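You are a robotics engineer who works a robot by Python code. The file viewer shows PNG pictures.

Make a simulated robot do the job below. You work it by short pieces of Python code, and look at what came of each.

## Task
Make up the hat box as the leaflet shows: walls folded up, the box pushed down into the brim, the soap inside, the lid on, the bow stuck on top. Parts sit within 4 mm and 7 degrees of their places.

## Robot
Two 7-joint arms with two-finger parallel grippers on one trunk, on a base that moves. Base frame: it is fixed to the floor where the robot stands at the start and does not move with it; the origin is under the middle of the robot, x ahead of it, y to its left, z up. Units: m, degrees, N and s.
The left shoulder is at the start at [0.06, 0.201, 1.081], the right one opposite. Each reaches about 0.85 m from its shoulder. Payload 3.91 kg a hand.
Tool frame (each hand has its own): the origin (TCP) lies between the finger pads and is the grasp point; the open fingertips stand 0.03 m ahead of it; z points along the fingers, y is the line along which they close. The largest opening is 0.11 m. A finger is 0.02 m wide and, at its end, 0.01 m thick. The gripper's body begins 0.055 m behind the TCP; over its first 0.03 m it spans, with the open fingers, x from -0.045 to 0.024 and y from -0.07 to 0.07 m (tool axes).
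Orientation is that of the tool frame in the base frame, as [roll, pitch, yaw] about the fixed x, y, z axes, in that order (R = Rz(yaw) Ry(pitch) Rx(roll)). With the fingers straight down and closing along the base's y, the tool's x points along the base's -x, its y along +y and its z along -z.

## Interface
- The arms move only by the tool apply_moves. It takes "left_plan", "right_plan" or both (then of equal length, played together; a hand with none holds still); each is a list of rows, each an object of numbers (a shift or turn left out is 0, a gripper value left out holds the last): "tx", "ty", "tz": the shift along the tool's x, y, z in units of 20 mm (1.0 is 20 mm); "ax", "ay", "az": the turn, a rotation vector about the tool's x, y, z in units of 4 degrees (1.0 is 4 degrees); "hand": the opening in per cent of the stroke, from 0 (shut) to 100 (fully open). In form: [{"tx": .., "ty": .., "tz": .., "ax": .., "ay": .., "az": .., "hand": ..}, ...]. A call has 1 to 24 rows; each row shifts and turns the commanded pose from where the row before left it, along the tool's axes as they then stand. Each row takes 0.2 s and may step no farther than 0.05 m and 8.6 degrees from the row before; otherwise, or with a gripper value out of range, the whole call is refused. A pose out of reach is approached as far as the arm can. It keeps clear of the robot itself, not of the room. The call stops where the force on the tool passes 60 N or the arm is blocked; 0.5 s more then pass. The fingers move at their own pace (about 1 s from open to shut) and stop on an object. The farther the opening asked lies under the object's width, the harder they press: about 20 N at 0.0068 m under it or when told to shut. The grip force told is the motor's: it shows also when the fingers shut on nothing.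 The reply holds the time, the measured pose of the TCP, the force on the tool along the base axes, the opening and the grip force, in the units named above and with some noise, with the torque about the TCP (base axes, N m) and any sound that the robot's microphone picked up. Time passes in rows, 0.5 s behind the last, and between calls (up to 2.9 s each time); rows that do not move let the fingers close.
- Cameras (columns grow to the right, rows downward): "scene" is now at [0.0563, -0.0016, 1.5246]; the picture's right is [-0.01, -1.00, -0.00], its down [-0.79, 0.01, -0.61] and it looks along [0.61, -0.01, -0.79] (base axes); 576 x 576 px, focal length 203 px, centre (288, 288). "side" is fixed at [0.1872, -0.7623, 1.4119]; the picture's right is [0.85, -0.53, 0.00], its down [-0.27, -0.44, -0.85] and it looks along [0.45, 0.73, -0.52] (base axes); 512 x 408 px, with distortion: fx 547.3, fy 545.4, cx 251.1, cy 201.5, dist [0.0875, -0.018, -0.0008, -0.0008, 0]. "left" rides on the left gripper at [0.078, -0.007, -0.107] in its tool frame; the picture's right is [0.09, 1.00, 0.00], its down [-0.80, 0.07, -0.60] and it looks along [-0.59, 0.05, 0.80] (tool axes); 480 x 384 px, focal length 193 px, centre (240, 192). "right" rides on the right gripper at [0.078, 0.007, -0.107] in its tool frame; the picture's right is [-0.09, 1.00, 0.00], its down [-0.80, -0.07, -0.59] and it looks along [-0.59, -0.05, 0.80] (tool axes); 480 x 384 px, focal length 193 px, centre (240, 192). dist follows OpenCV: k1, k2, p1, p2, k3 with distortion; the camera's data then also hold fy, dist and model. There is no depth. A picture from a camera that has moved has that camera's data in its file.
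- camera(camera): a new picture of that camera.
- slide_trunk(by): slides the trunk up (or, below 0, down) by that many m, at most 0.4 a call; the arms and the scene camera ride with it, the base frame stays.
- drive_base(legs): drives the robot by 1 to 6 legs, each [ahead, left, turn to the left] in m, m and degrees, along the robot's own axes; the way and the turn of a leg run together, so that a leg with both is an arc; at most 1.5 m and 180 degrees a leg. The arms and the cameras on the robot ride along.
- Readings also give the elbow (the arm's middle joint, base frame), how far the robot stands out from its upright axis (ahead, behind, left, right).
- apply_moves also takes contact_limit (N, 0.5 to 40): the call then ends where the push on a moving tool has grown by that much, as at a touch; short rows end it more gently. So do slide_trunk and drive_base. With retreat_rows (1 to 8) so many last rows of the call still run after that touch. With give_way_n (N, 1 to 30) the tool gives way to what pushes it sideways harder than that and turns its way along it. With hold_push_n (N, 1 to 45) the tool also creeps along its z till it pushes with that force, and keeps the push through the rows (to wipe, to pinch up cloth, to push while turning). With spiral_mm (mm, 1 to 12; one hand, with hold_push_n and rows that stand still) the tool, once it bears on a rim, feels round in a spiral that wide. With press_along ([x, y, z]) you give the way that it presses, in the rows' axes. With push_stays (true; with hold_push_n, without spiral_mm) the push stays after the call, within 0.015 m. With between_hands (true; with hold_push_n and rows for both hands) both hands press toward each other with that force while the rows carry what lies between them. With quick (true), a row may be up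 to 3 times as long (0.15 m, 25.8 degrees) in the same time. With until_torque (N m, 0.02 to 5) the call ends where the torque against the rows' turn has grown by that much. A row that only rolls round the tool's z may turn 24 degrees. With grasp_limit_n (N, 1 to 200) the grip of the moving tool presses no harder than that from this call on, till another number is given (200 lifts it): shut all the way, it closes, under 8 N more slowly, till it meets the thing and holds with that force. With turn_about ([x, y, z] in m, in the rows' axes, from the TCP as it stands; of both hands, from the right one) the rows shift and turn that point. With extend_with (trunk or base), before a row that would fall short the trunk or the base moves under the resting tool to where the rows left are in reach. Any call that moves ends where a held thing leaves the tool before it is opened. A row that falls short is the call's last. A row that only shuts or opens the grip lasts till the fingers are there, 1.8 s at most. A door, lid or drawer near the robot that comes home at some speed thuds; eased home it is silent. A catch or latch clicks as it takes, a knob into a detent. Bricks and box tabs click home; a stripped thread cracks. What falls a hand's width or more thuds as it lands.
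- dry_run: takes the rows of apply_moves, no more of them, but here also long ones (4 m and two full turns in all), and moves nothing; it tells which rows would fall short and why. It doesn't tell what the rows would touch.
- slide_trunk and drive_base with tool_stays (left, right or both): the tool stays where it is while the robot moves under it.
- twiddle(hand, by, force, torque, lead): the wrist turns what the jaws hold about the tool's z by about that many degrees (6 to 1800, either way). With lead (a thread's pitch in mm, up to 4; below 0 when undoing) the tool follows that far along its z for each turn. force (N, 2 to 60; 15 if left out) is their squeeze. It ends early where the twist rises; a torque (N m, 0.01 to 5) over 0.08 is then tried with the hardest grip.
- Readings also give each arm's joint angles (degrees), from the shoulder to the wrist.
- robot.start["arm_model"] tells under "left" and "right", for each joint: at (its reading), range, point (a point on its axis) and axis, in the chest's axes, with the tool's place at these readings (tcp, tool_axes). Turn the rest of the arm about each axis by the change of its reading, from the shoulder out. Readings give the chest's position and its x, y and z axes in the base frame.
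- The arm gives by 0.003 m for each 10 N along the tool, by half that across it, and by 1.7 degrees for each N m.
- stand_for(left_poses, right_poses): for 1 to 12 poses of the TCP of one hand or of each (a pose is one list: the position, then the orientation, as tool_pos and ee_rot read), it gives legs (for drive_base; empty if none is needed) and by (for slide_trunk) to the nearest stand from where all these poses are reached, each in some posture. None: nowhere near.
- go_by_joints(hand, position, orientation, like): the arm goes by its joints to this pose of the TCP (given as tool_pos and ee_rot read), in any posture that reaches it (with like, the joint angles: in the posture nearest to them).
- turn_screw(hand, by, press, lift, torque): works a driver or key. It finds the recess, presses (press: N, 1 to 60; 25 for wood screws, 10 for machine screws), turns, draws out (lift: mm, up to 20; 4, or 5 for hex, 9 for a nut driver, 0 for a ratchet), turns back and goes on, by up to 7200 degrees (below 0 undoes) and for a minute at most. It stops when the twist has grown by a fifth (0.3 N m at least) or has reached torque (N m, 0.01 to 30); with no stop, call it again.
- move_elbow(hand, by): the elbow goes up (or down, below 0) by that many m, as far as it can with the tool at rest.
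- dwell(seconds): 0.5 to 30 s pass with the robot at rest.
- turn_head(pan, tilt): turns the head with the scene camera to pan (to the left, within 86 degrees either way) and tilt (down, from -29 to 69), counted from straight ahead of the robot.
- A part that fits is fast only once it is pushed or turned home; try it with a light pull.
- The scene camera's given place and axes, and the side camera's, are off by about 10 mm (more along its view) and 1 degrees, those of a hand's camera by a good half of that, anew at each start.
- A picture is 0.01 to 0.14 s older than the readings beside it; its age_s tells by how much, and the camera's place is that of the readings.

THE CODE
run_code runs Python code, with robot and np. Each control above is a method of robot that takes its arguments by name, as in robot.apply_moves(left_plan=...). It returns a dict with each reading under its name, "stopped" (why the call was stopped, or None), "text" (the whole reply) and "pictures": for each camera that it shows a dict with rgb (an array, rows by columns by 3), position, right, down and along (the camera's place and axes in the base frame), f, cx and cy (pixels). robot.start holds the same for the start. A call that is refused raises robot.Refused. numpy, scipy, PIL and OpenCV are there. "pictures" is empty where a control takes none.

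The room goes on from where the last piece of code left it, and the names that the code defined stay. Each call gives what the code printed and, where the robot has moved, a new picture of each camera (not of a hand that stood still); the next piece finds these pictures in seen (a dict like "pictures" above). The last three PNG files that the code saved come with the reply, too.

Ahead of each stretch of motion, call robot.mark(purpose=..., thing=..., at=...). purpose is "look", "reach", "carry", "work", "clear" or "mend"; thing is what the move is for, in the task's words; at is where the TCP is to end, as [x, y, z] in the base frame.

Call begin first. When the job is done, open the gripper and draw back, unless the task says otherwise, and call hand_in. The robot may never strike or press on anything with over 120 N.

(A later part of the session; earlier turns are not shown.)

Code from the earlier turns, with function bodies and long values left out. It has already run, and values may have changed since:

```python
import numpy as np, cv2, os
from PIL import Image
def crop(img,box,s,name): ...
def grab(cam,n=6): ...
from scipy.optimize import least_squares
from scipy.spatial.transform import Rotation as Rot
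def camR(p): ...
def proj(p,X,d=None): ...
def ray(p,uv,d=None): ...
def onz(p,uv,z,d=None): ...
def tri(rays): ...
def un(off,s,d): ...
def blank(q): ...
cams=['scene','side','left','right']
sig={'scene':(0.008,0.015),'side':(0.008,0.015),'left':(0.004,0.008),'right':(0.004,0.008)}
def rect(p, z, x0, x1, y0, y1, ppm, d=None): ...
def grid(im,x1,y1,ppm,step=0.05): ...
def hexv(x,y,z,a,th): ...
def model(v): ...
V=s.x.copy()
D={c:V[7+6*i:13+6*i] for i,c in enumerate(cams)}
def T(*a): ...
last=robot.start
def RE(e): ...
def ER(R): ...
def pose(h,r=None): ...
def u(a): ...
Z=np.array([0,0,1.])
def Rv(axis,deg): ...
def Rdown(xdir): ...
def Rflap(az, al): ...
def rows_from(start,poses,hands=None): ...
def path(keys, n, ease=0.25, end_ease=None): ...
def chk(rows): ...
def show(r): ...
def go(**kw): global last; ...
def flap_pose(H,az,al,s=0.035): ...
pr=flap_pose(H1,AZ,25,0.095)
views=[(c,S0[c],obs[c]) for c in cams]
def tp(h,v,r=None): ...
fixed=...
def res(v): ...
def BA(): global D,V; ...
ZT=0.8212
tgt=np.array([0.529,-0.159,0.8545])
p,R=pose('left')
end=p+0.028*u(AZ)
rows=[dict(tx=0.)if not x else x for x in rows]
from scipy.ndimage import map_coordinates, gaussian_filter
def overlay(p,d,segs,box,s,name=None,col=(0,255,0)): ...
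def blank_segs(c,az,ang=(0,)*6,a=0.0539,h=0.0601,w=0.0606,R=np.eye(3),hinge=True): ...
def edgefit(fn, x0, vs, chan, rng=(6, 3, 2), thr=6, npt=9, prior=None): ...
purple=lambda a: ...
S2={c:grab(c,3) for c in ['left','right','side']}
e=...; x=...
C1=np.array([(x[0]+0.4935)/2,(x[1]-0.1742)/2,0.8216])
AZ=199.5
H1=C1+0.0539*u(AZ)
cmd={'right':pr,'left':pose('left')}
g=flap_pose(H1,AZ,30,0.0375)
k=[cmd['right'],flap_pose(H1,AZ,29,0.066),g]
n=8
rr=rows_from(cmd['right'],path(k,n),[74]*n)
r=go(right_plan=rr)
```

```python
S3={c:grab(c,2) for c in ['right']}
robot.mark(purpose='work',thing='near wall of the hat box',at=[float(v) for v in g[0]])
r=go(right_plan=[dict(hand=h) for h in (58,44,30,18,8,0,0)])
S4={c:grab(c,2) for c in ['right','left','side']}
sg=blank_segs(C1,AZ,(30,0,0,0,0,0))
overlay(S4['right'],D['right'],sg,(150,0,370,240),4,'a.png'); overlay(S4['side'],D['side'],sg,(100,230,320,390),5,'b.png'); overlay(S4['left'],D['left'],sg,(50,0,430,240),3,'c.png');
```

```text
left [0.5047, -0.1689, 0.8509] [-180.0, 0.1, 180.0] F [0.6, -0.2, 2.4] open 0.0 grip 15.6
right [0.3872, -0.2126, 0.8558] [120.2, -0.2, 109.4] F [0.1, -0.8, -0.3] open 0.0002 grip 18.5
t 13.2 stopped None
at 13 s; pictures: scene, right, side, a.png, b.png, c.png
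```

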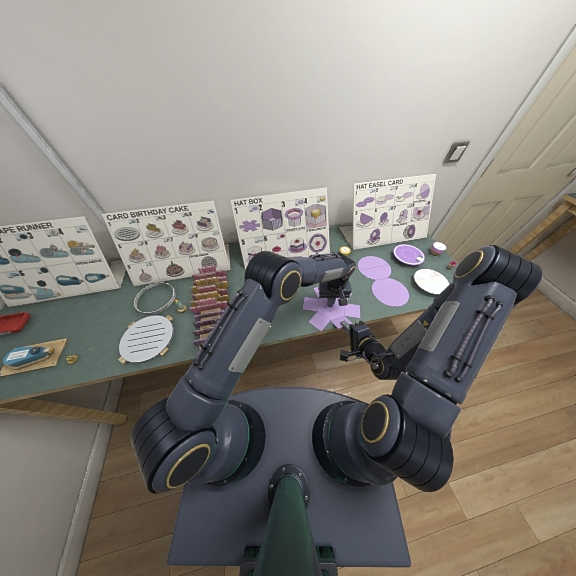

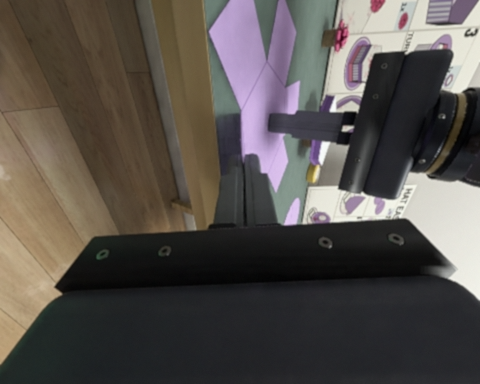

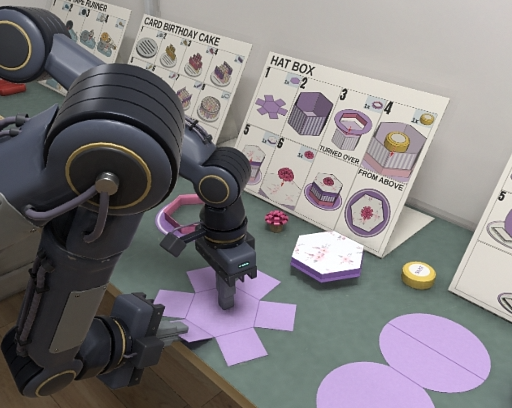

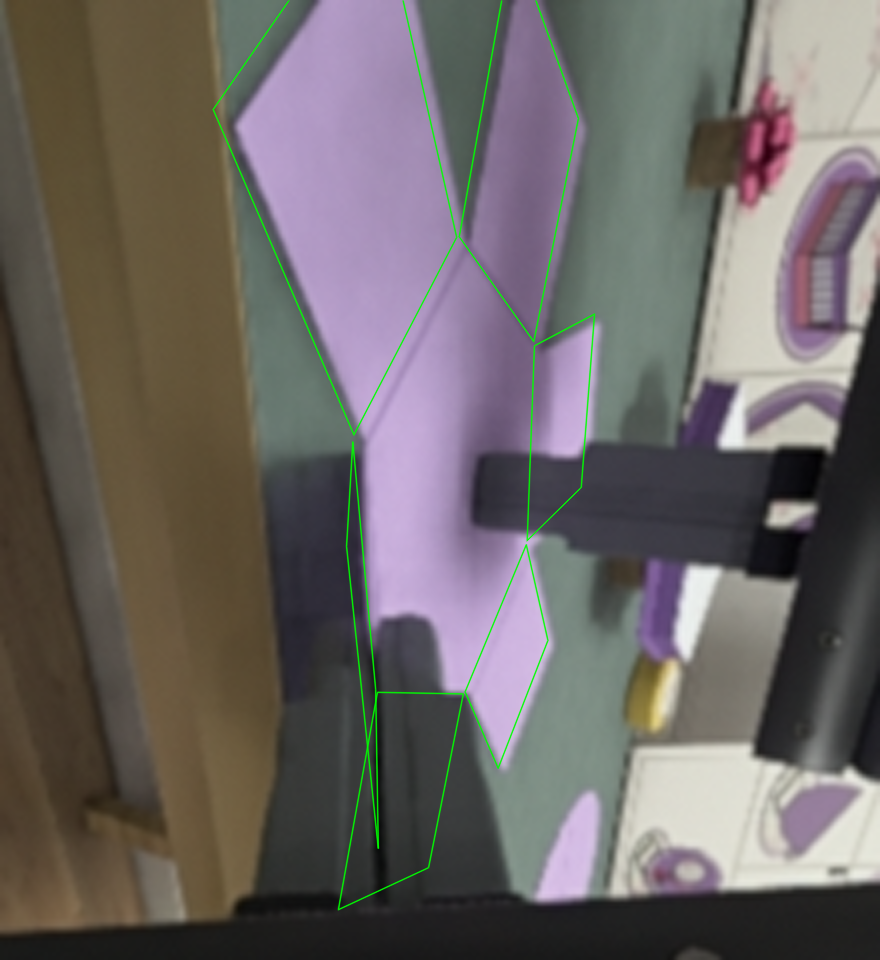

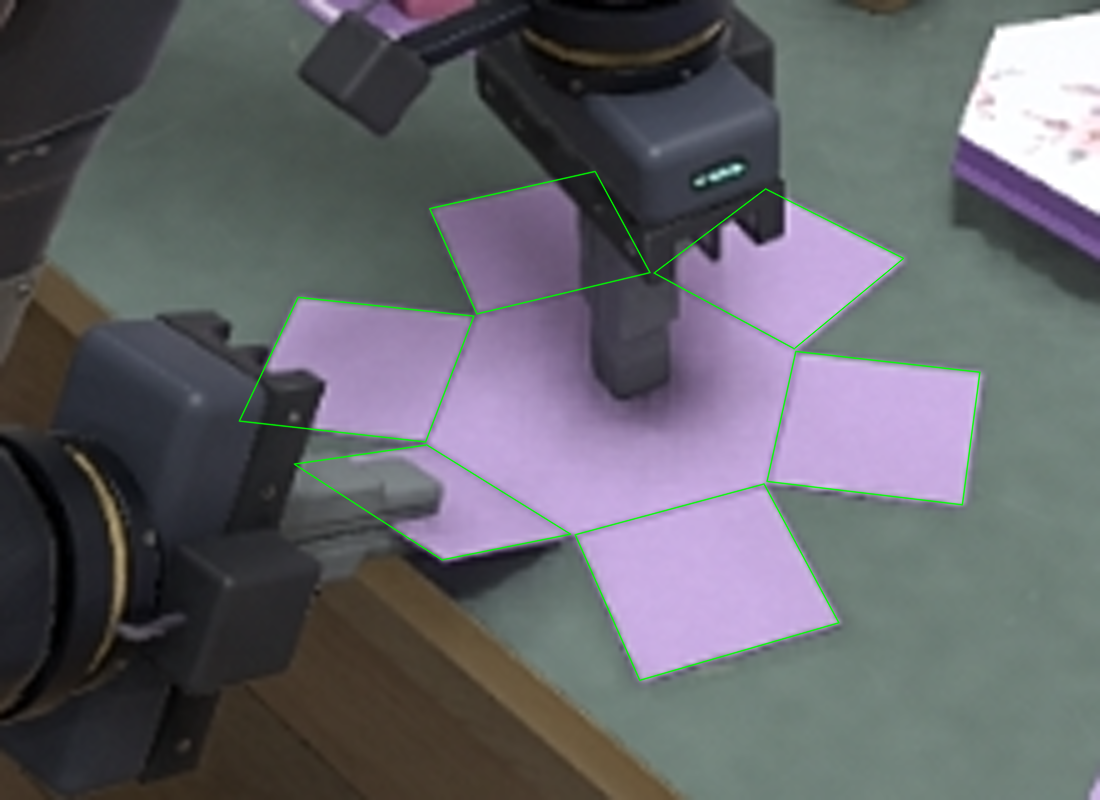

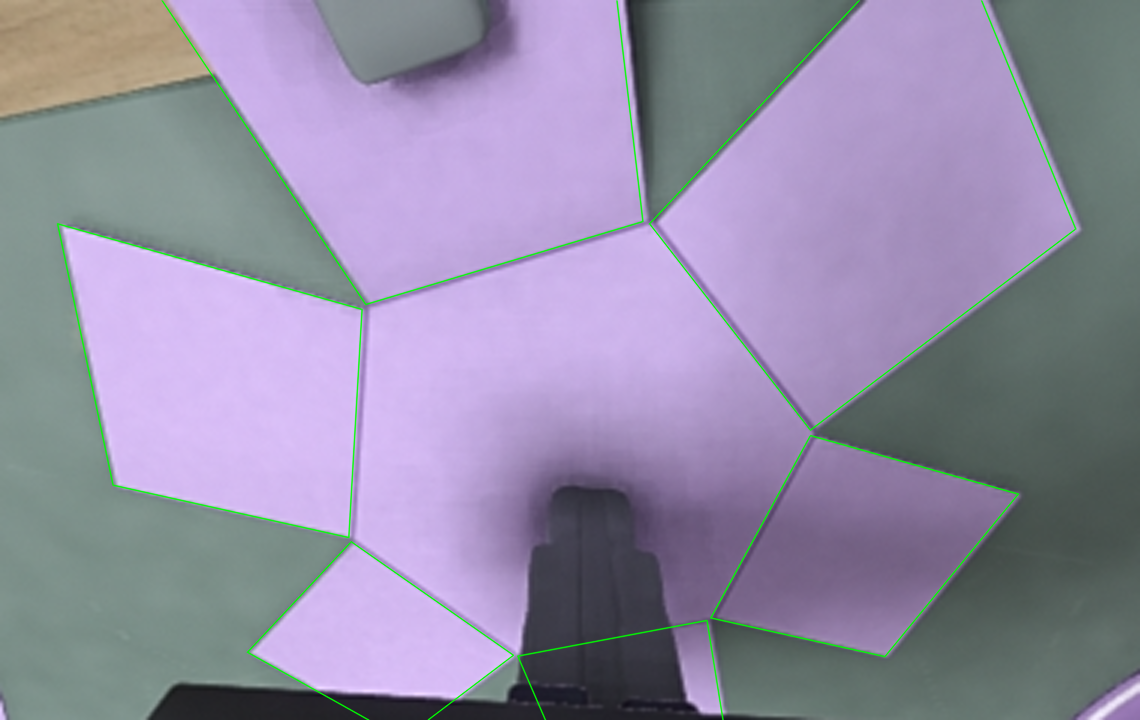

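```python
p,R=pose('right'); print('hinge in tool',R.T@(H1-p))
SH=0.0375
BR=np.array([0.5815,0.094,ZT]); 
fold=[flap_pose(H1+Z*0.0005,AZ,a,SH) for a in np.linspace(30,95,10)[1:]]
for azb in (185.7,245.7):
  for al in (45,60,80):
    Hb=BR+0.0539*u(azb)+Z*0.021
    pp=fold+[flap_pose(H1+Z*0.06,AZ,al,SH),flap_pose(Hb+Z*0.04,azb,al,SH),flap_pose(Hb,azb,al,SH)]
    print(azb,al,robot.dry_run(right_plan=rows_from(cmd['right'],pp))['text'])
```

```text
hinge in tool [0.00168414 0.00035807 0.06861668]
185.7 45 right hand would fall short: row 8, 9, 10 (row 8: the arm would meet the other arm; short by 0.01 m and 8.0 degrees; the last pose is in reach with the trunk moved by -0.35 m; with extend_with the robot looks for a place from which the rows are in reach)
185.7 60 right hand would fall short: row 8, 9, 10, 11, 12 (row 8: the arm would meet the other arm; short by 0.01 m and 8.0 degrees; the last pose is in reach with the trunk moved by -0.25 m; with extend_with the robot looks for a place from which the rows are in reach)
185.7 80 right hand would fall short: row 8, 9, 10, 11, 12 (row 8: the arm would meet the other arm; short by 0.01 m and 8.0 degrees; the last pose is in reach with the trunk moved by -0.1 m; with extend_with the robot looks for a place from which the rows are in reach)
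245.7 45 right hand would fall short: row 8, 9, 10, 11, 12 (row 8: the arm would meet the other arm; short by 0.01 m and 8.0 degrees; the last pose is in reach with the trunk moved by -0.25 m; with extend_with the robot looks for a place from which the rows are in reach)
245.7 60 right hand would fall short: row 8, 9, 10, 11, 12 (row 8: the arm would meet the other arm; short by 0.01 m and 8.0 degrees; the last pose is in reach with the trunk moved by -0.1 m; with extend_with the robot looks for a place from which the rows are in reach)
245.7 80 right hand would fall short: row 8, 9, 10, 11, 12 (row 8: the arm would meet the other arm; short by 0.01 m and 8.0 degrees; the last pose is in reach with the trunk moved by -0.05 m; with extend_with the robot looks for a place from which the rows are in reach)
at 13 s; pictures: scene, side
```

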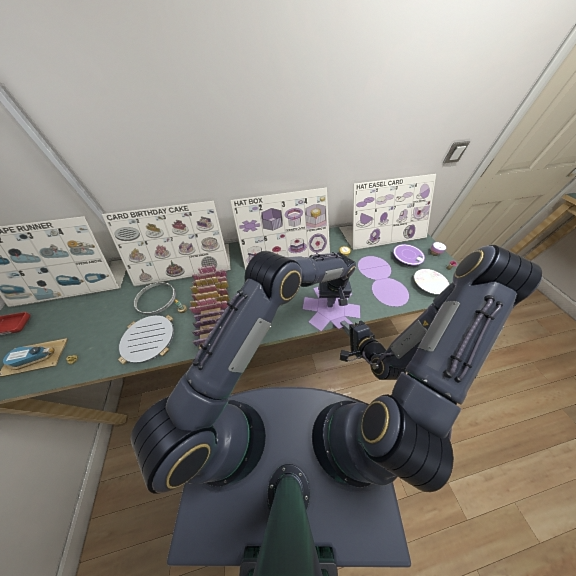

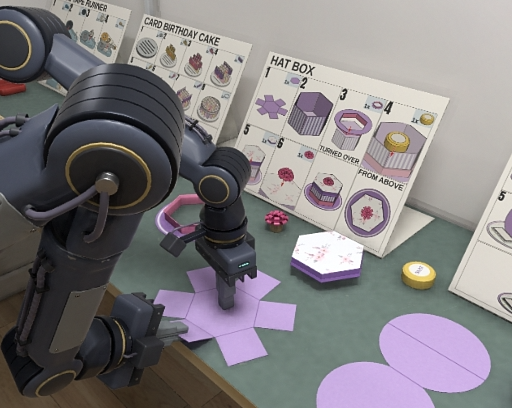

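```python
Lw=(np.array([0.585,0.125,0.99]),Rdown(180))
pl0=pose('left')
kl=[pl0,(pl0[0]+np.array([0.005,0.01,0.05]),Rdown(180)),(np.array([0.55,-0.04,0.97]),Rdown(180)),Lw]
n=18
Lp=path(kl,n)
als=np.r_[[30]*4,30+65*np.cumsum([0.5,1,1,1,1,1,1,1,1,1,1,1,0.7,0.3])/12.5]
Rp=[flap_pose(H1+Z*0.0005*min(1,i/8),AZ,a,SH) for i,a in enumerate(als)]
print(chk(rows_from(pl0,Lp)),chk(rows_from(cmd['right'],Rp)))
for azb in (185.7,245.7):
  for al in (45,60,80):
    Hb=BR+0.0539*u(azb)+Z*0.021
    pp=Rp+[flap_pose(H1+Z*0.06,AZ,al,SH),flap_pose(Hb+Z*0.03,azb,al,SH),flap_pose(Hb,azb,al,SH)]
    print(azb,al,robot.dry_run(left_plan=rows_from(pl0,Lp+[Lw]*3),right_plan=rows_from(cmd['right'],pp))['text'])
```

```text
(np.float64(0.0306), np.float64(0.04)) (np.float64(0.0062), np.float64(5.2))
185.7 45 every row is in reach
185.7 60 every row is in reach
185.7 80 right hand would fall short: row 20, 21 (row 20: the arm would meet the other arm; short by 0.023 m and 1.0 degrees; the last pose is in reach with the trunk moved by -0.1 m; with extend_with the robot looks for a place from which the rows are in reach)
245.7 45 every row is in reach
245.7 60 every row is in reach
245.7 80 every row is in reach
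at 13 s; pictures: scene, side
```

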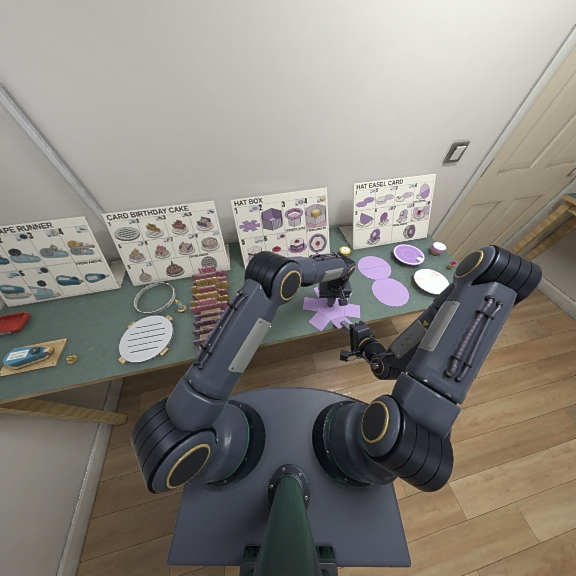

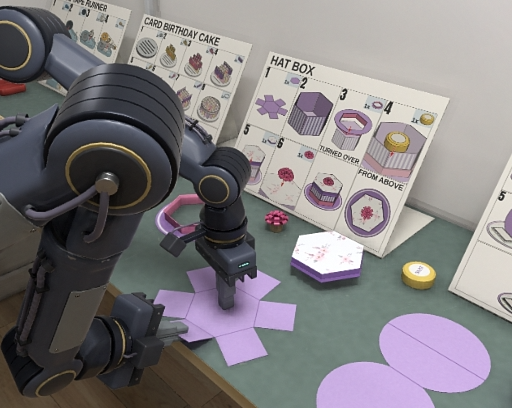

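```python
robot.mark(purpose='work',thing='near wall of the hat box',at=[float(v) for v in Rp[-1][0]])
r=go(left_plan=rows_from(pl0,Lp),right_plan=rows_from(cmd['right'],Rp)); cmd['right']=Rp[-1]; cmd['left']=Lw
print(Rp[-1][0],ER(Rp[-1][1]),r['right_joint angles'])
```

```text
left [0.5849, 0.1238, 0.9887] [179.9, 0.0, 180.0] F [-0.3, 0.5, 0.3] open 0.0 grip 16.0
right [0.4487, -0.1875, 0.891] [-175.2, -0.2, 109.6] F [0.3, 0.0, 0.2] open 0.0002 grip 18.9
t 17.9 stopped None
[ 0.44825296 -0.18917687  0.88934314] [-1.75000000e+02 -1.27222187e-14  1.09500000e+02] [-3.2, 40.1, 0.0, 103.5, 150.2, -46.5, -83.0]
at 18 s; pictures: scene, right, left, side
```

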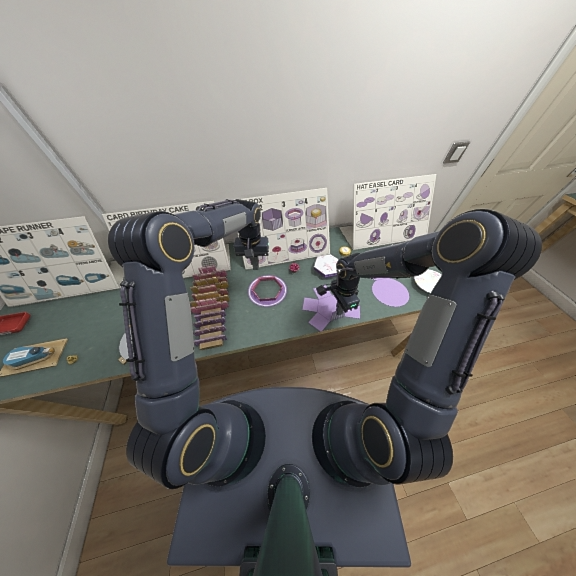

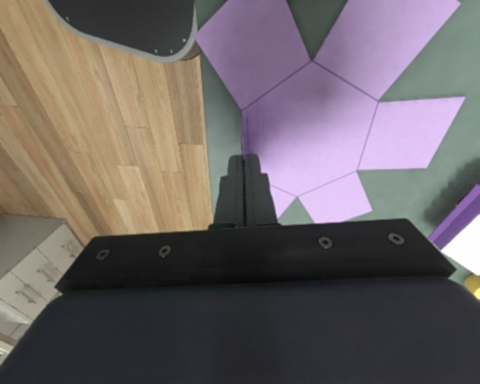

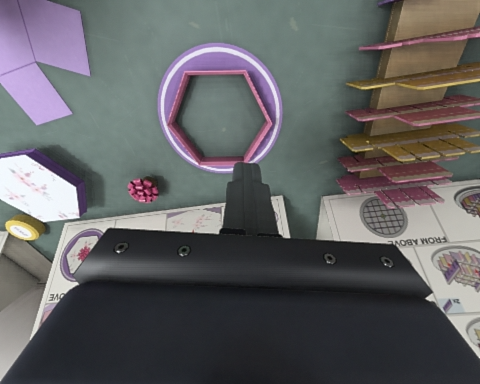

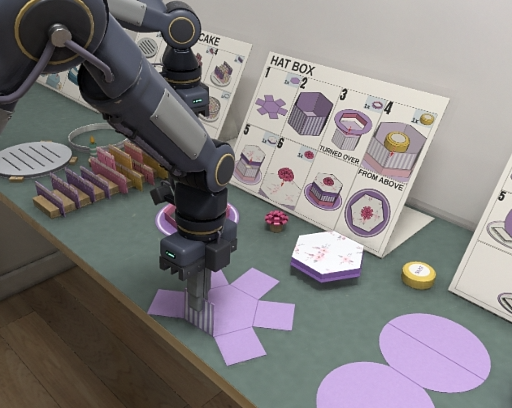

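```python
S5={c:grab(c,4) for c in ['right','left','side','scene']}; r5=last
crop(S5['left']['rgb'],(120,35,295,210),7,'a.png')
crop(S5['right']['rgb'],(180,0,480,240),4,'b.png')
crop(S5['left']['rgb'],(0,0,130,260),5,'c.png');
```

```text
at 18 s; pictures: a.png, b.png, c.png
```

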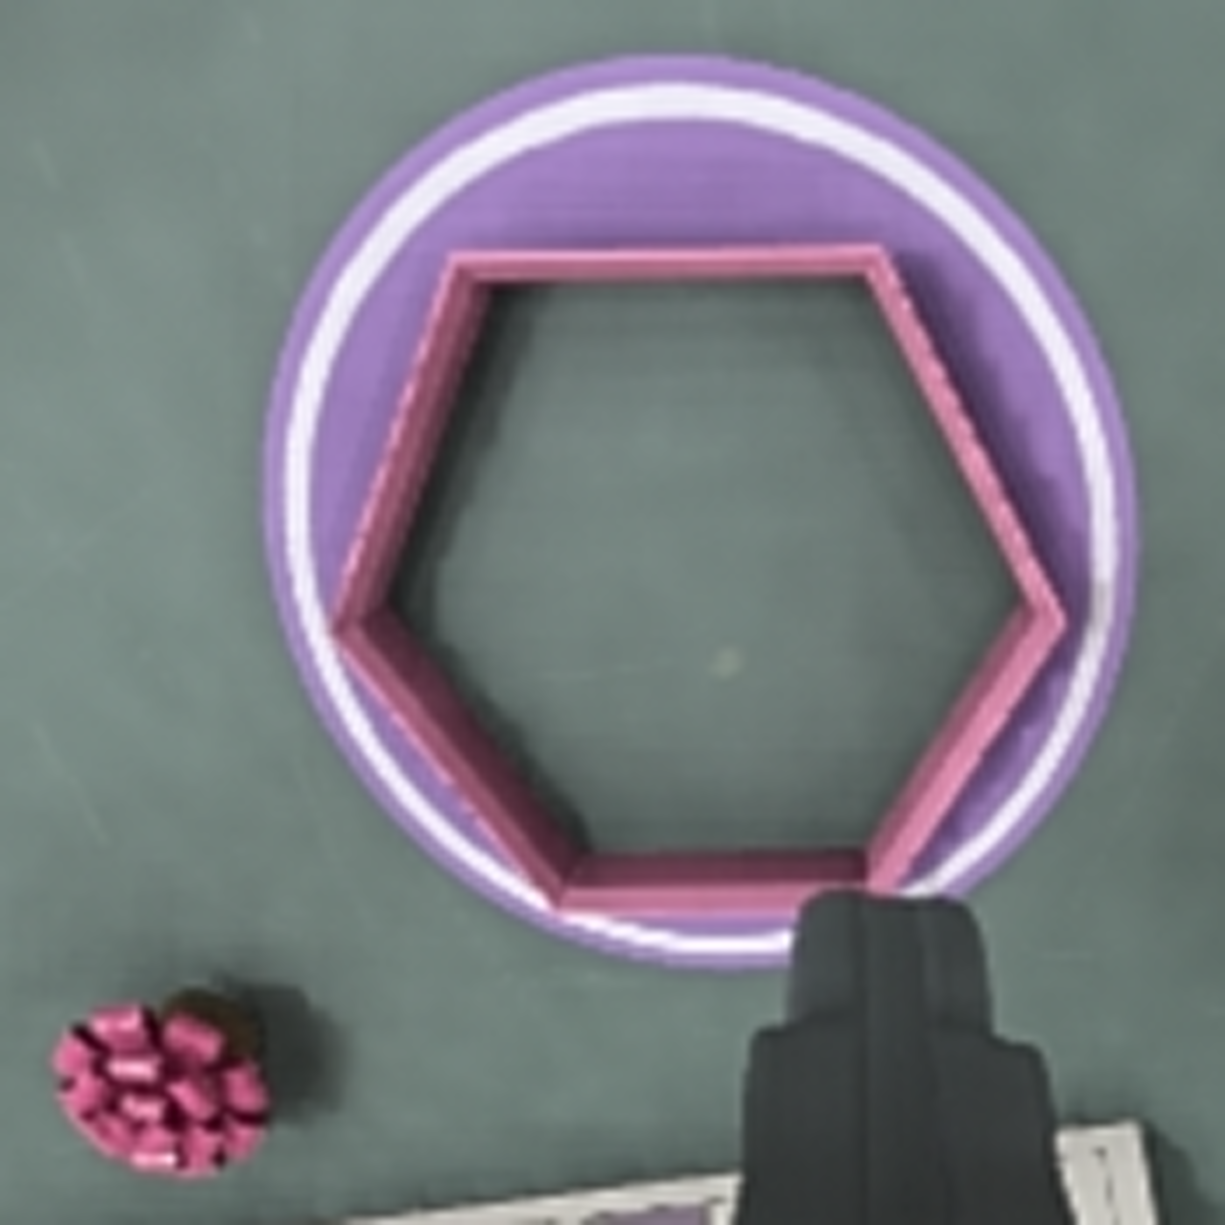

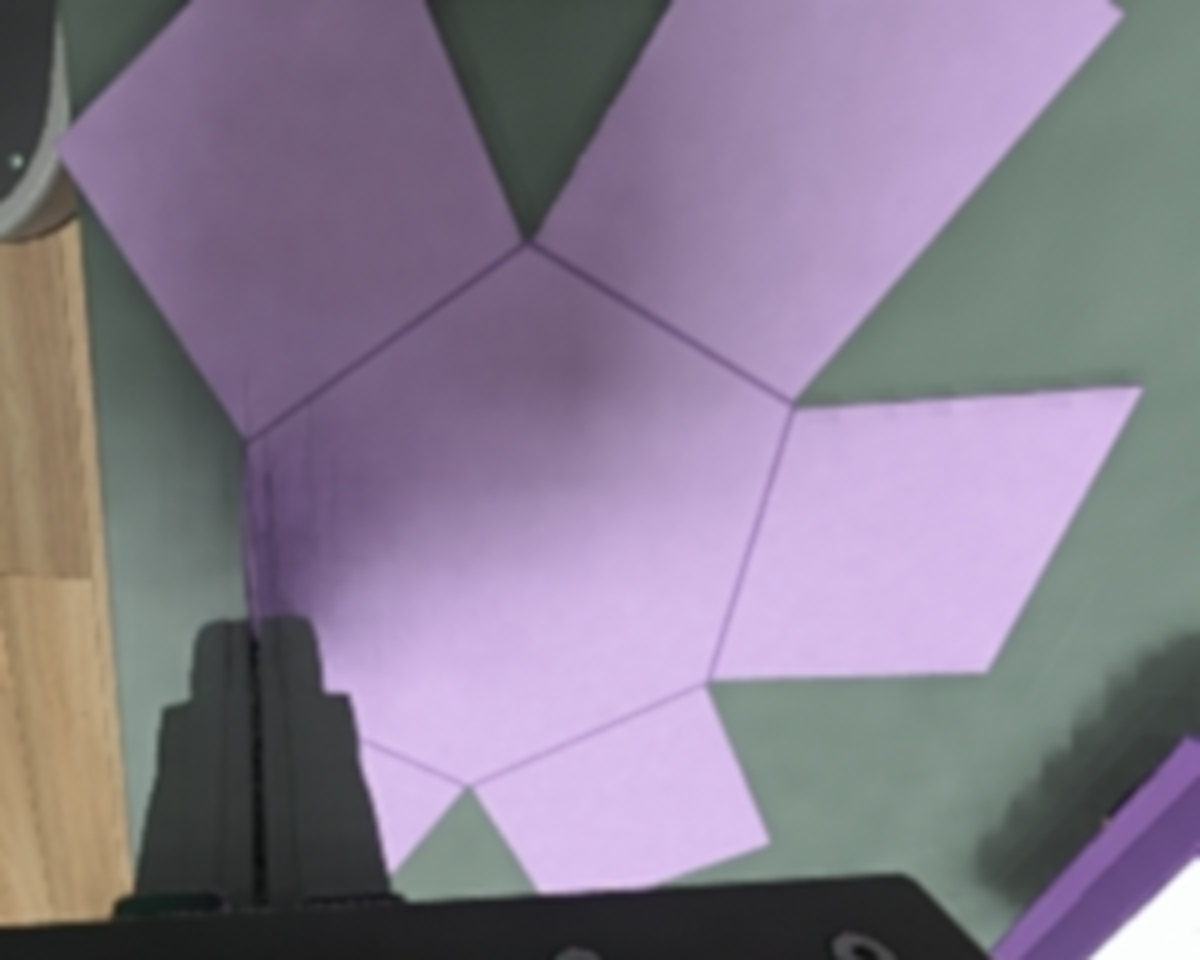

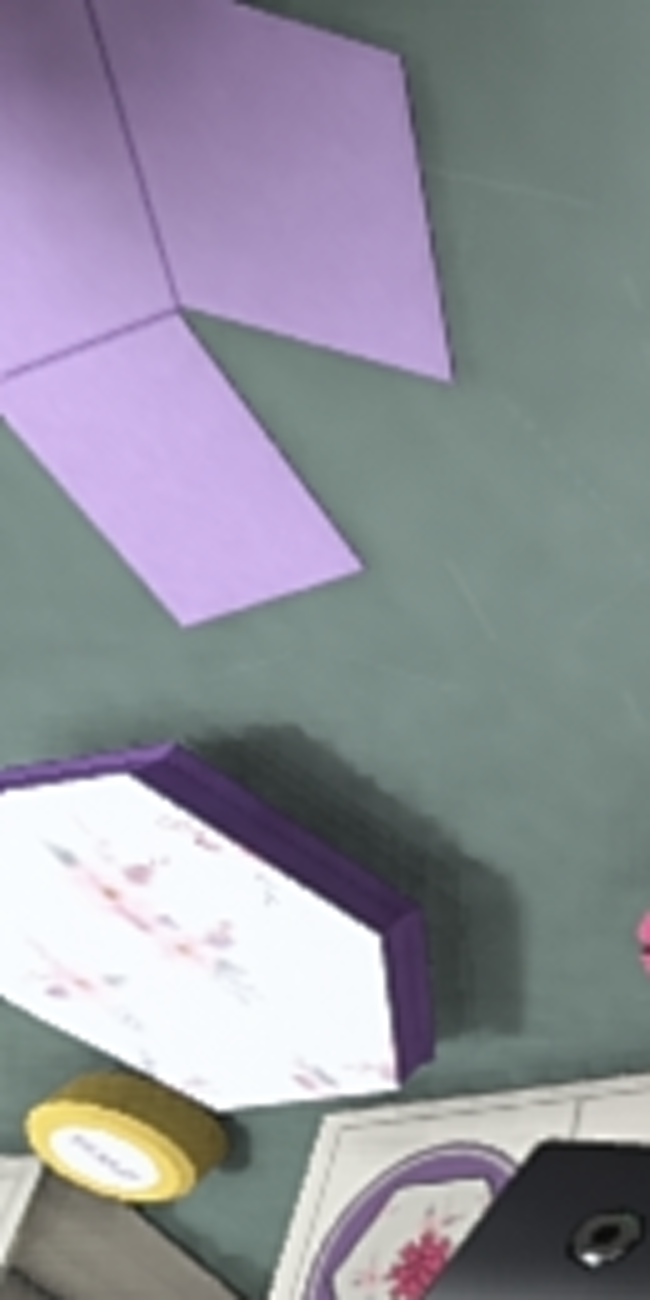

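```python
def blank2(x,y,z,az,rx=0,ry=0):
    B=blank([0,0,0,np.radians(az),0.0539,0.0601,0.0606]); Q=Rot.from_rotvec([rx,ry,0]).as_matrix()
    return {k:np.array([x,y,z])+Q@v for k,v in B.items()}
def autoobs(p,c,x0,skip=()):
    fn=lambda x:[s for i,s in enumerate(blank_segs(np.array([x[0],x[1],x[2]]),x[3],R=Rot.from_rotvec([x[4],x[5],0]).as_matrix(),hinge=False)) if i//3 not in skip]
    x,n,e=edgefit(fn,x0,[(p,D[c])],purple,rng=(7,4,2)); print(c,np.round(x,4),n,round(e,2))
    B=blank2(*x); o={}
    for k,X in B.items():
        uv=proj(p,X,D[c])[0]
        if k[0]=='V' and 3<uv[0]<p['rgb'].shape[1]-3 and 3<uv[1]<(228 if c in('left','right') else 600): o['p'+k]=uv
    return o
x0=[0.4935,-0.173,0.8216,199.5,0,0]
o2=[(c,p,autoobs(p,c,x0)) for c,p in (('left',S2['left']),('right',S2['right']),('side',S2['side']),('right',S3['right']))]
v5=un((120,35),7,{'T0':(449,252),'T1':(331,632),'T2':(556,914),'T4':(1070,620),'T5':(884,241),'I1':(384,603),'I2':(586,855),'I3':(866,848)})
v5.update(un((0,0),5,{'L0':(130,772),'L5':(382,936),'L4':(400,1087),'L3':(222,1110),'M0':(176,742),'M5':(420,908),'M4':(436,1056),'qV4':(178,307),'q4a':(453,382),'q4b':(401,55),'q3b':(365,569),'q3a':(184,628)}))
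v5r=un((180,0),4,{'qV0':(246,441),'qV5':(528,241),'qV4':(795,405),'qV3':(709,682),'qV2':(470,787),'q5b':(57,149),'q4a':(1126,14),'q3b':(1145,386),'q3a':(988,673),'q2b':(771,843)})
views2=views+o2+[('left',S5['left'],v5),('right',S5['right'],v5r)]
fixed2=fixed+[('right',S5['right'],tp('right',[0.009,0,0.03],r5),np.array([180+254/4,618/4]),1.0)]
lines=[('right',S5['right'],tp('right',[0.01,0,0.03],r5),tp('right',[0.01,0,-0.03],r5),np.array([180+254/4,640/4]),0.5),
       ('right',S5['right'],tp('right',[0.01,0,0.03],r5),tp('right',[0.01,0,-0.03],r5),np.array([180+260/4,890/4]),0.5),
       ('left',S5['left'],tp('left',[0.01,0,0.03],r5),tp('left',[0.01,0,-0.03],r5),np.array([120+892/7,35+910/7]),0.5),
       ('left',S5['left'],tp('left',[0.01,0,0.03],r5),tp('left',[0.01,0,-0.03],r5),np.array([120+900/7,35+1200/7]),0.5)]
def model2(v):
    B=model(v)
    for k,X in blank2(v[45],v[46],v[2],v[47]).items(): B['p'+k]=X
    for k,X in blank2(*v[48:54]).items(): B['q'+k]=X
    return B
def res2(v):
    B=model2(v); r=[]
    Dd={c:v[7+6*i:13+6*i] for i,c in enumerate(cams)}
    for j,(c,p,o) in enumerate(views2):
        dj=v[54+6*j:60+6*j]
        ks=list(o); r+=list(((proj(p,np.array([B[k] for k in ks]),Dd[c]+dj)-np.array([o[k] for k in ks]))/0.35).ravel())
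        r+=list(dj[:3]/(0.0003 if c!='side' else 1e-5))+list(dj[3:]/(0.001 if c!='side' else 1e-5))
    for c,p,X,uv,sg in fixed2: r+=list((proj(p,X,Dd[c])[0]-uv)/sg)
    for c,p,A,Bb,uv,sg in lines:
        a,b=proj(p,np.array([A,Bb]),Dd[c]); t=(b-a)/np.linalg.norm(b-a); w=uv-a; r.append((t[0]*w[1]-t[1]*w[0])/sg)
    for c in cams: r+=list(Dd[c][:3]/sig[c][0])+list(Dd[c][3:]/sig[c][1])
    return np.array(r)
V2=np.r_[V,0.4935,-0.173,199.5,0.4935,-0.173,0.823,199.5,0,0,np.zeros(6*len(views2))]
s=least_squares(res2,V2,loss='soft_l1',x_scale='jac'); V2=s.x
print('rms',np.sqrt(np.mean(s.fun**2)))
print('blank',np.round(V2[:7],4),np.degrees(V2[3])); print('lid',np.round(V2[31:38],4),np.degrees(V2[35])); print('brim',np.round(V2[38:45],4),np.degrees(V2[40])); print(np.round(V2[45:54],4))
Dn={c:V2[7+6*i:13+6*i] for i,c in enumerate(cams)}
for c in cams: print(c,np.round(Dn[c][:3],4),np.round(np.degrees(Dn[c][3:]),2))
for j,(c,p,o) in enumerate(views2): print(c,np.round(V2[54+6*j:57+6*j]*1000,2),np.round(np.degrees(V2[57+6*j:60+6*j]),2))
for c,p,X,uv,sg in fixed2: print(c,np.round(proj(p,X,Dn[c])[0]-uv,2))
print(np.round(s.fun[-28:-24],2))
```

```text
left [ 4.935000e-01 -1.721000e-01  8.218000e-01  1.995058e+02  1.000000e-04
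 -2.800000e-03] 113 0.02
right [ 4.929000e-01 -1.742000e-01  8.221000e-01  1.994754e+02  2.200000e-03
 -4.300000e-03] 146 0.25
side [ 4.923000e-01 -1.767000e-01  8.243000e-01  1.993442e+02 -1.000000e-04
 -2.200000e-03] 130 0.01
right [ 4.934000e-01 -1.742000e-01  8.229000e-01  1.994961e+02 -1.000000e-04
 -2.600000e-03] 137 0.26
rms 0.798984359300393
blank [ 0.5121 -0.1682  0.8204  3.4795  0.0538  0.06    0.0604] 199.36107458504029
lid [ 0.7003 -0.1775  0.8597  0.0574  2.8481  0.8436  0.0584] 163.18629790258666
brim [0.583  0.0929 3.7666 0.8402 0.059  0.056  0.055 ] 215.81179146036314
[ 4.955000e-01 -1.742000e-01  1.994568e+02  4.945000e-01 -1.731000e-01
  8.193000e-01  1.996830e+02  4.400000e-03 -8.300000e-03]
scene [ 0.0032  0.0003 -0.0024] [-0.33 -0.84 -0.32]
side [-0.0031 -0.0028 -0.0023] [ 0.66 -0.08 -0.46]
left [-0.0042 -0.0044  0.0001] [ 0.46 -0.32  0.12]
right [-0.0019  0.0002  0.0077] [-0.18 -0.23 -0.12]
scene [ 0.  0. -0.] [-0. -0. -0.]
side [-0.  0. -0.] [-0. -0. -0.]
left [-0.1  -0.03  0.18] [ 0.01  0.01 -0.02]
right [ 0.03  0.21 -0.02] [-0.11  0.03  0.04]
left [ 0.41 -0.2  -0.18] [0.05 0.   0.04]
right [0.18 0.12 0.1 ] [ 0.01 -0.   -0.01]
left [-1.01 -0.08 -0.2 ] [ 0.01 -0.04 -0.  ]
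right [ 0.07 -0.06 -0.01] [ 0.01  0.   -0.  ]
side [ 0. -0.  0.] [ 0.  0. -0.]
right [-0.31 -0.12 -0.02] [ 0.01 -0.05 -0.01]
left [0.14 0.34 0.19] [-0.1   0.02 -0.01]
right [-0.17 -0.1   0.  ] [ 0.01 -0.01 -0.03]
right [ 2.62 -0.13]
side [-0.2   0.07]
left [2.3  0.58]
side [-0.48 -1.15]
right [ 0.02 -0.11]
[ 0.13 -0.06 -1.33  0.4 ]
at 18 s; pictures: none, as the robot has not moved
```

```python
D=Dn; ZT=0.8205
BR=np.array([0.583,0.093,ZT]); AZB=245.8
n=9
ss=np.cumsum([0.3,0.7,1,1,1,1,1,0.7,0.3]); ss/=ss[-1]
Rp=[flap_pose(H1+Z*(0.0005+0.055*s_),AZ,95-28*s_,SH) for s_ in ss]
robot.mark(purpose='carry',thing='hat box',at=[float(v) for v in Rp[-1][0]])
r=go(right_plan=rows_from(cmd['right'],Rp)); cmd['right']=Rp[-1]; print(Rp[-1][0],ER(Rp[-1][1]),r['right_joint angles'])
```

```text
left [0.5848, 0.124, 0.9892] [179.9, 0.0, 180.0] F [-0.5, -0.4, -0.2] open 0.0 grip 16.0
right [0.4183, -0.1999, 0.9406] [157.1, -0.3, 109.4] F [-0.1, 0.1, -0.3] open 0.0002 grip 18.7
t 20.2 stopped None
[ 0.41784583 -0.1999446   0.93923408] [157.    0.  109.5] [0.4, 19.9, -1.1, 127.8, 134.0, -14.3, -71.6]
at 20 s; pictures: scene, right, side
```

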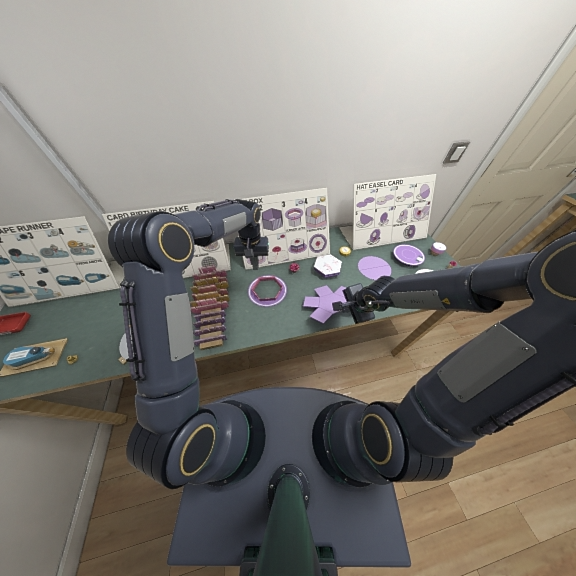

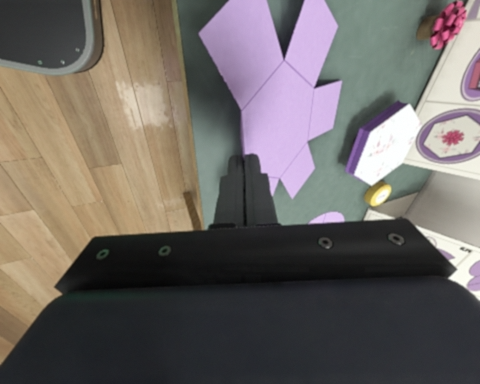

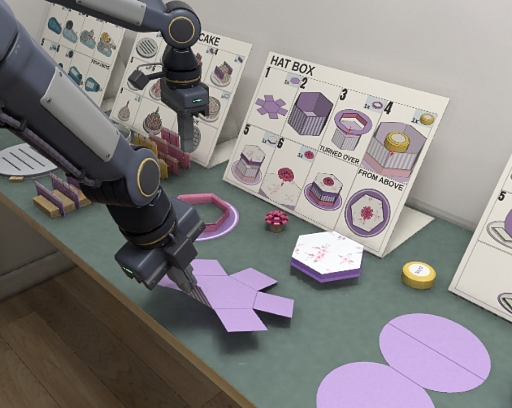

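```python
S6={c:grab(c,3) for c in ['right','side','left']}; r6=last
def held_frame(r,x):
    # x: hinge offset in tool (3), yaw about tool y, crease angle
    p,R=pose('right',r); Hh=p+R@np.array(x[:3]); Rw=R@Rv([0,1,0],x[3])
    Rf=Rw@Rflap(0,x[4]).T   # floor frame (wall 0 toward its +x)
    return Hh-Rf@np.array([0.0539,0,0]),Rf
def held_segs(r,x,hinge=False):
    c,Rf=held_frame(r,x); S=blank_segs(c,0,[x[4]]+list(x[5:10]),R=Rf,hinge=hinge); return S[(4 if hinge else 3):]
best=None
for th in (42,46,50,54):
    x0=np.array([0.0017,0.0,0.0686,0,th,0,0,0,0,0])
    x,n,e=edgefit(lambda x:held_segs(r6,x),x0,[(S6[c],D[c]) for c in ('right','side')],purple,rng=(8,5,3,2),prior=lambda x:np.r_[(x[:3]-x0[:3])/0.003,x[3]/3,x[5:]/30])
    print(np.round(x,4),n,e)
    if best is None or n/e>best[0]: best=(n/e,x)
x=best[1]; HX=x.copy(); sg=held_segs(r6,x,True); print('lowest z',min(s[0][2] for s in sg)); c,Rf=held_frame(r6,x); print(c,ER(Rf))
overlay(S6['right'],D['right'],sg,(180,0,380,220),5,'a.png'); overlay(S6['side'],D['side'],sg,(130,230,320,380),6,'b.png'); crop(S6['left']['rgb'],(0,0,160,200),5,'c.png');
```

```text
[-1.30000000e-03  1.00000000e-04  6.98000000e-02 -1.97700000e-01
  1.49778494e+07 -2.80000000e-01  6.39000000e-02  5.74400000e-01
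 -4.08600000e-01  3.67100000e-01] 134 0.037078119626582154
[-1.30000000e-03  1.00000000e-04  6.97000000e-02 -1.87700000e-01
  7.15000936e+06 -4.05400000e-01  5.48000000e-02  5.85800000e-01
 -4.78900000e-01  3.27700000e-01] 134 0.0458817473999049
[-1.30000e-03  2.00000e-04  6.97000e-02 -2.16100e-01  4.93576e+01
 -4.07200e-01 -7.40000e-03  5.31200e-01 -5.02300e-01  1.44800e-01] 134 0.015857031939553838
[-1.30000e-03  2.00000e-04  6.96000e-02 -1.90400e-01  4.92965e+01
 -5.99500e-01  1.30000e-02  6.17300e-01 -5.00900e-01  8.97000e-02] 134 0.02410194739282196
lowest z 0.8257656557428701
[ 0.49278996 -0.17471933  0.86002821] [-1.06014453e-01 -1.77426776e+01 -1.60651765e+02]
at 20 s; pictures: a.png, b.png, c.png
```

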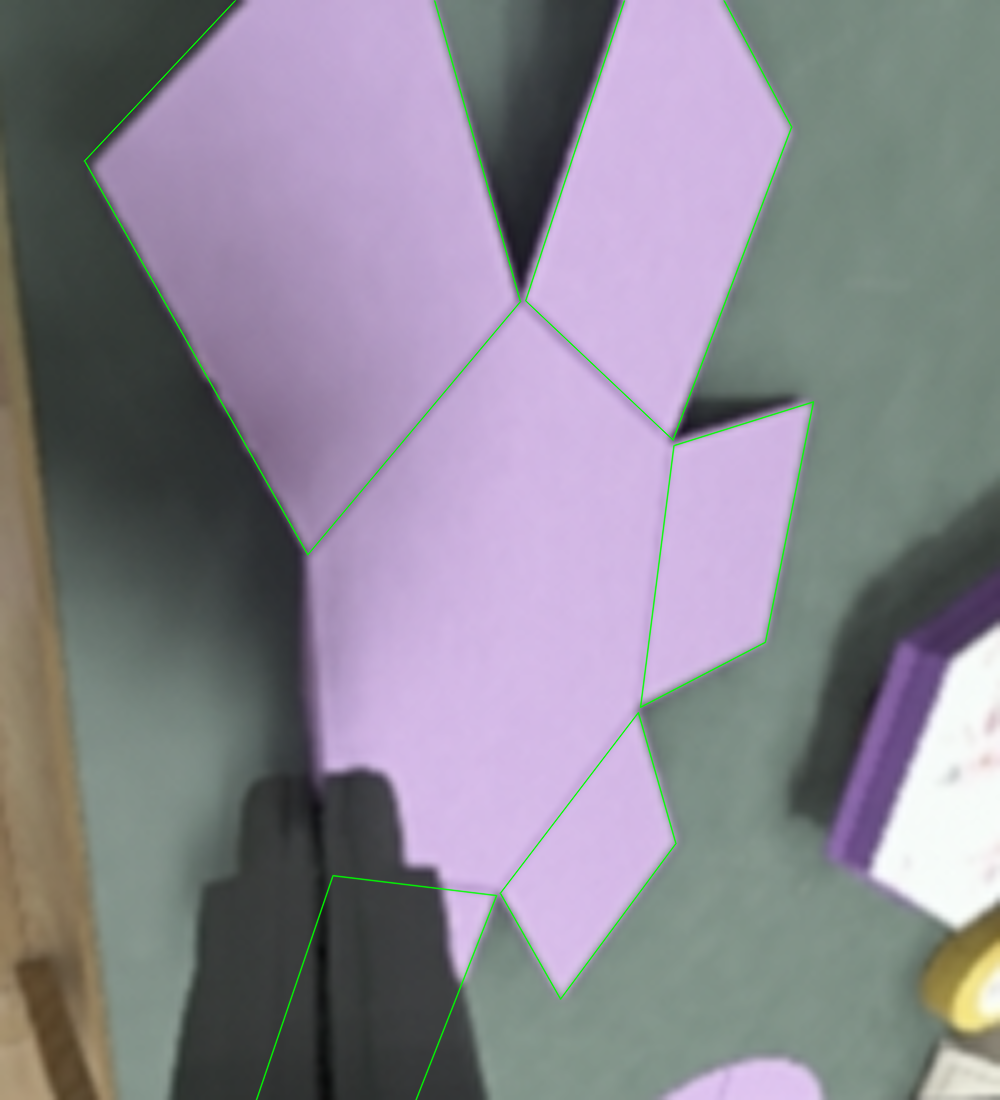

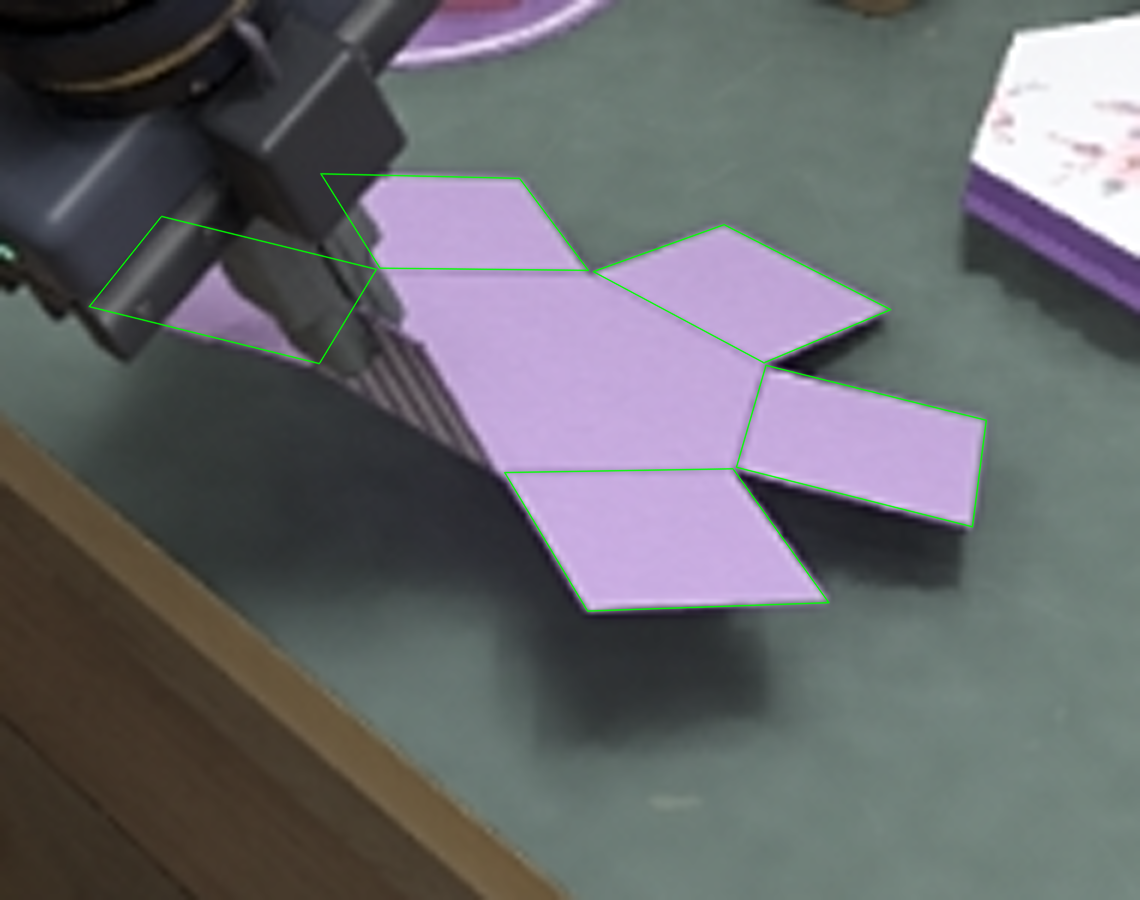

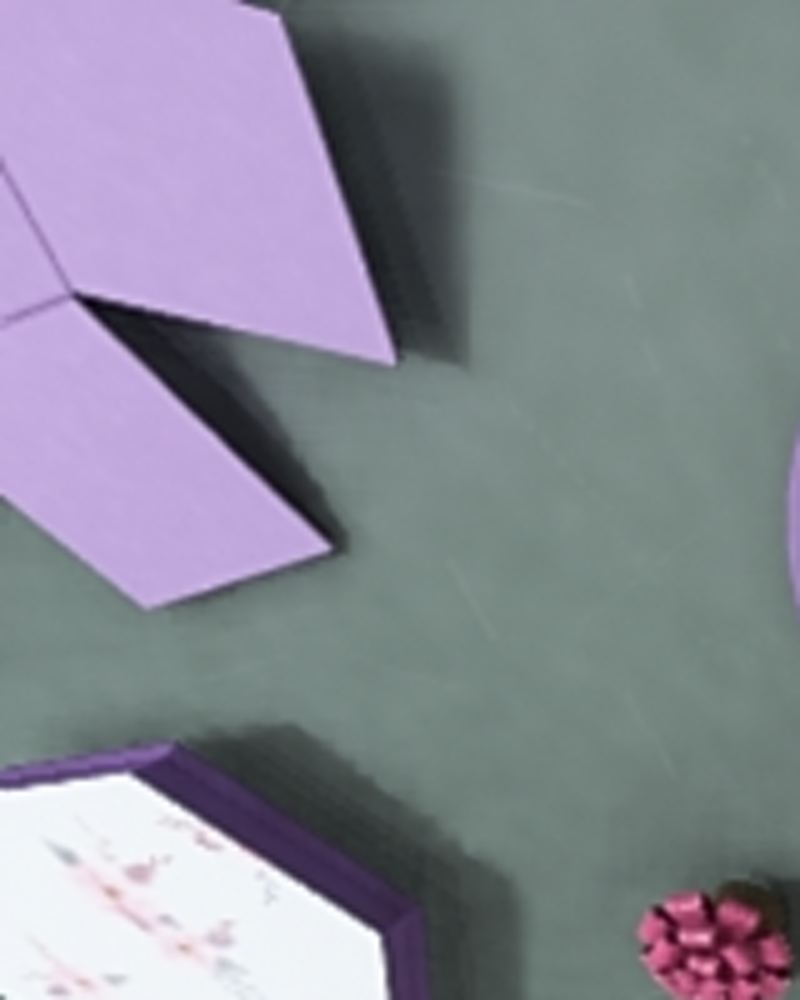

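```python
SH2=0.0392
Hb=BR+0.0539*u(AZB); Hb[2]=0.8405
tg=flap_pose(Hb+Z*0.012,AZB,48,SH2)
k=[cmd['right'],flap_pose(H1+np.array([0.008,0.035,0.066]),AZ+5,52,SH2),flap_pose(Hb+np.array([-0.02,-0.05,0.04]),AZB-8,48,SH2),tg]
Rp=path(k,22,0.3)
rr=rows_from(cmd['right'],Rp); print(chk(rr),robot.dry_run(right_plan=rr)['text'])
robot.mark(purpose='carry',thing='hat box',at=[float(v) for v in tg[0]])
r=go(right_plan=rr); cmd['right']=tg; print(tg[0],ER(tg[1]),r['right_joint angles'])
```

```text
(np.float64(0.0233), np.float64(3.87)) every row is in reach
left [0.5837, 0.1252, 0.9868] [-180.0, 0.0, 180.0] F [-0.5, 0.4, 0.2] open 0.0 grip 16.0
right [0.5409, 0.0017, 0.905] [137.8, 0.0, 155.7] F [0.5, 0.8, 0.5] open 0.0002 grip 18.1
t 25.6 stopped None
[0.54192414 0.00160206 0.90392562] [138.    0.  155.8] [-20.9, 51.7, -16.9, 97.4, 71.3, 29.4, -29.6]
at 26 s; pictures: scene, right, side
```

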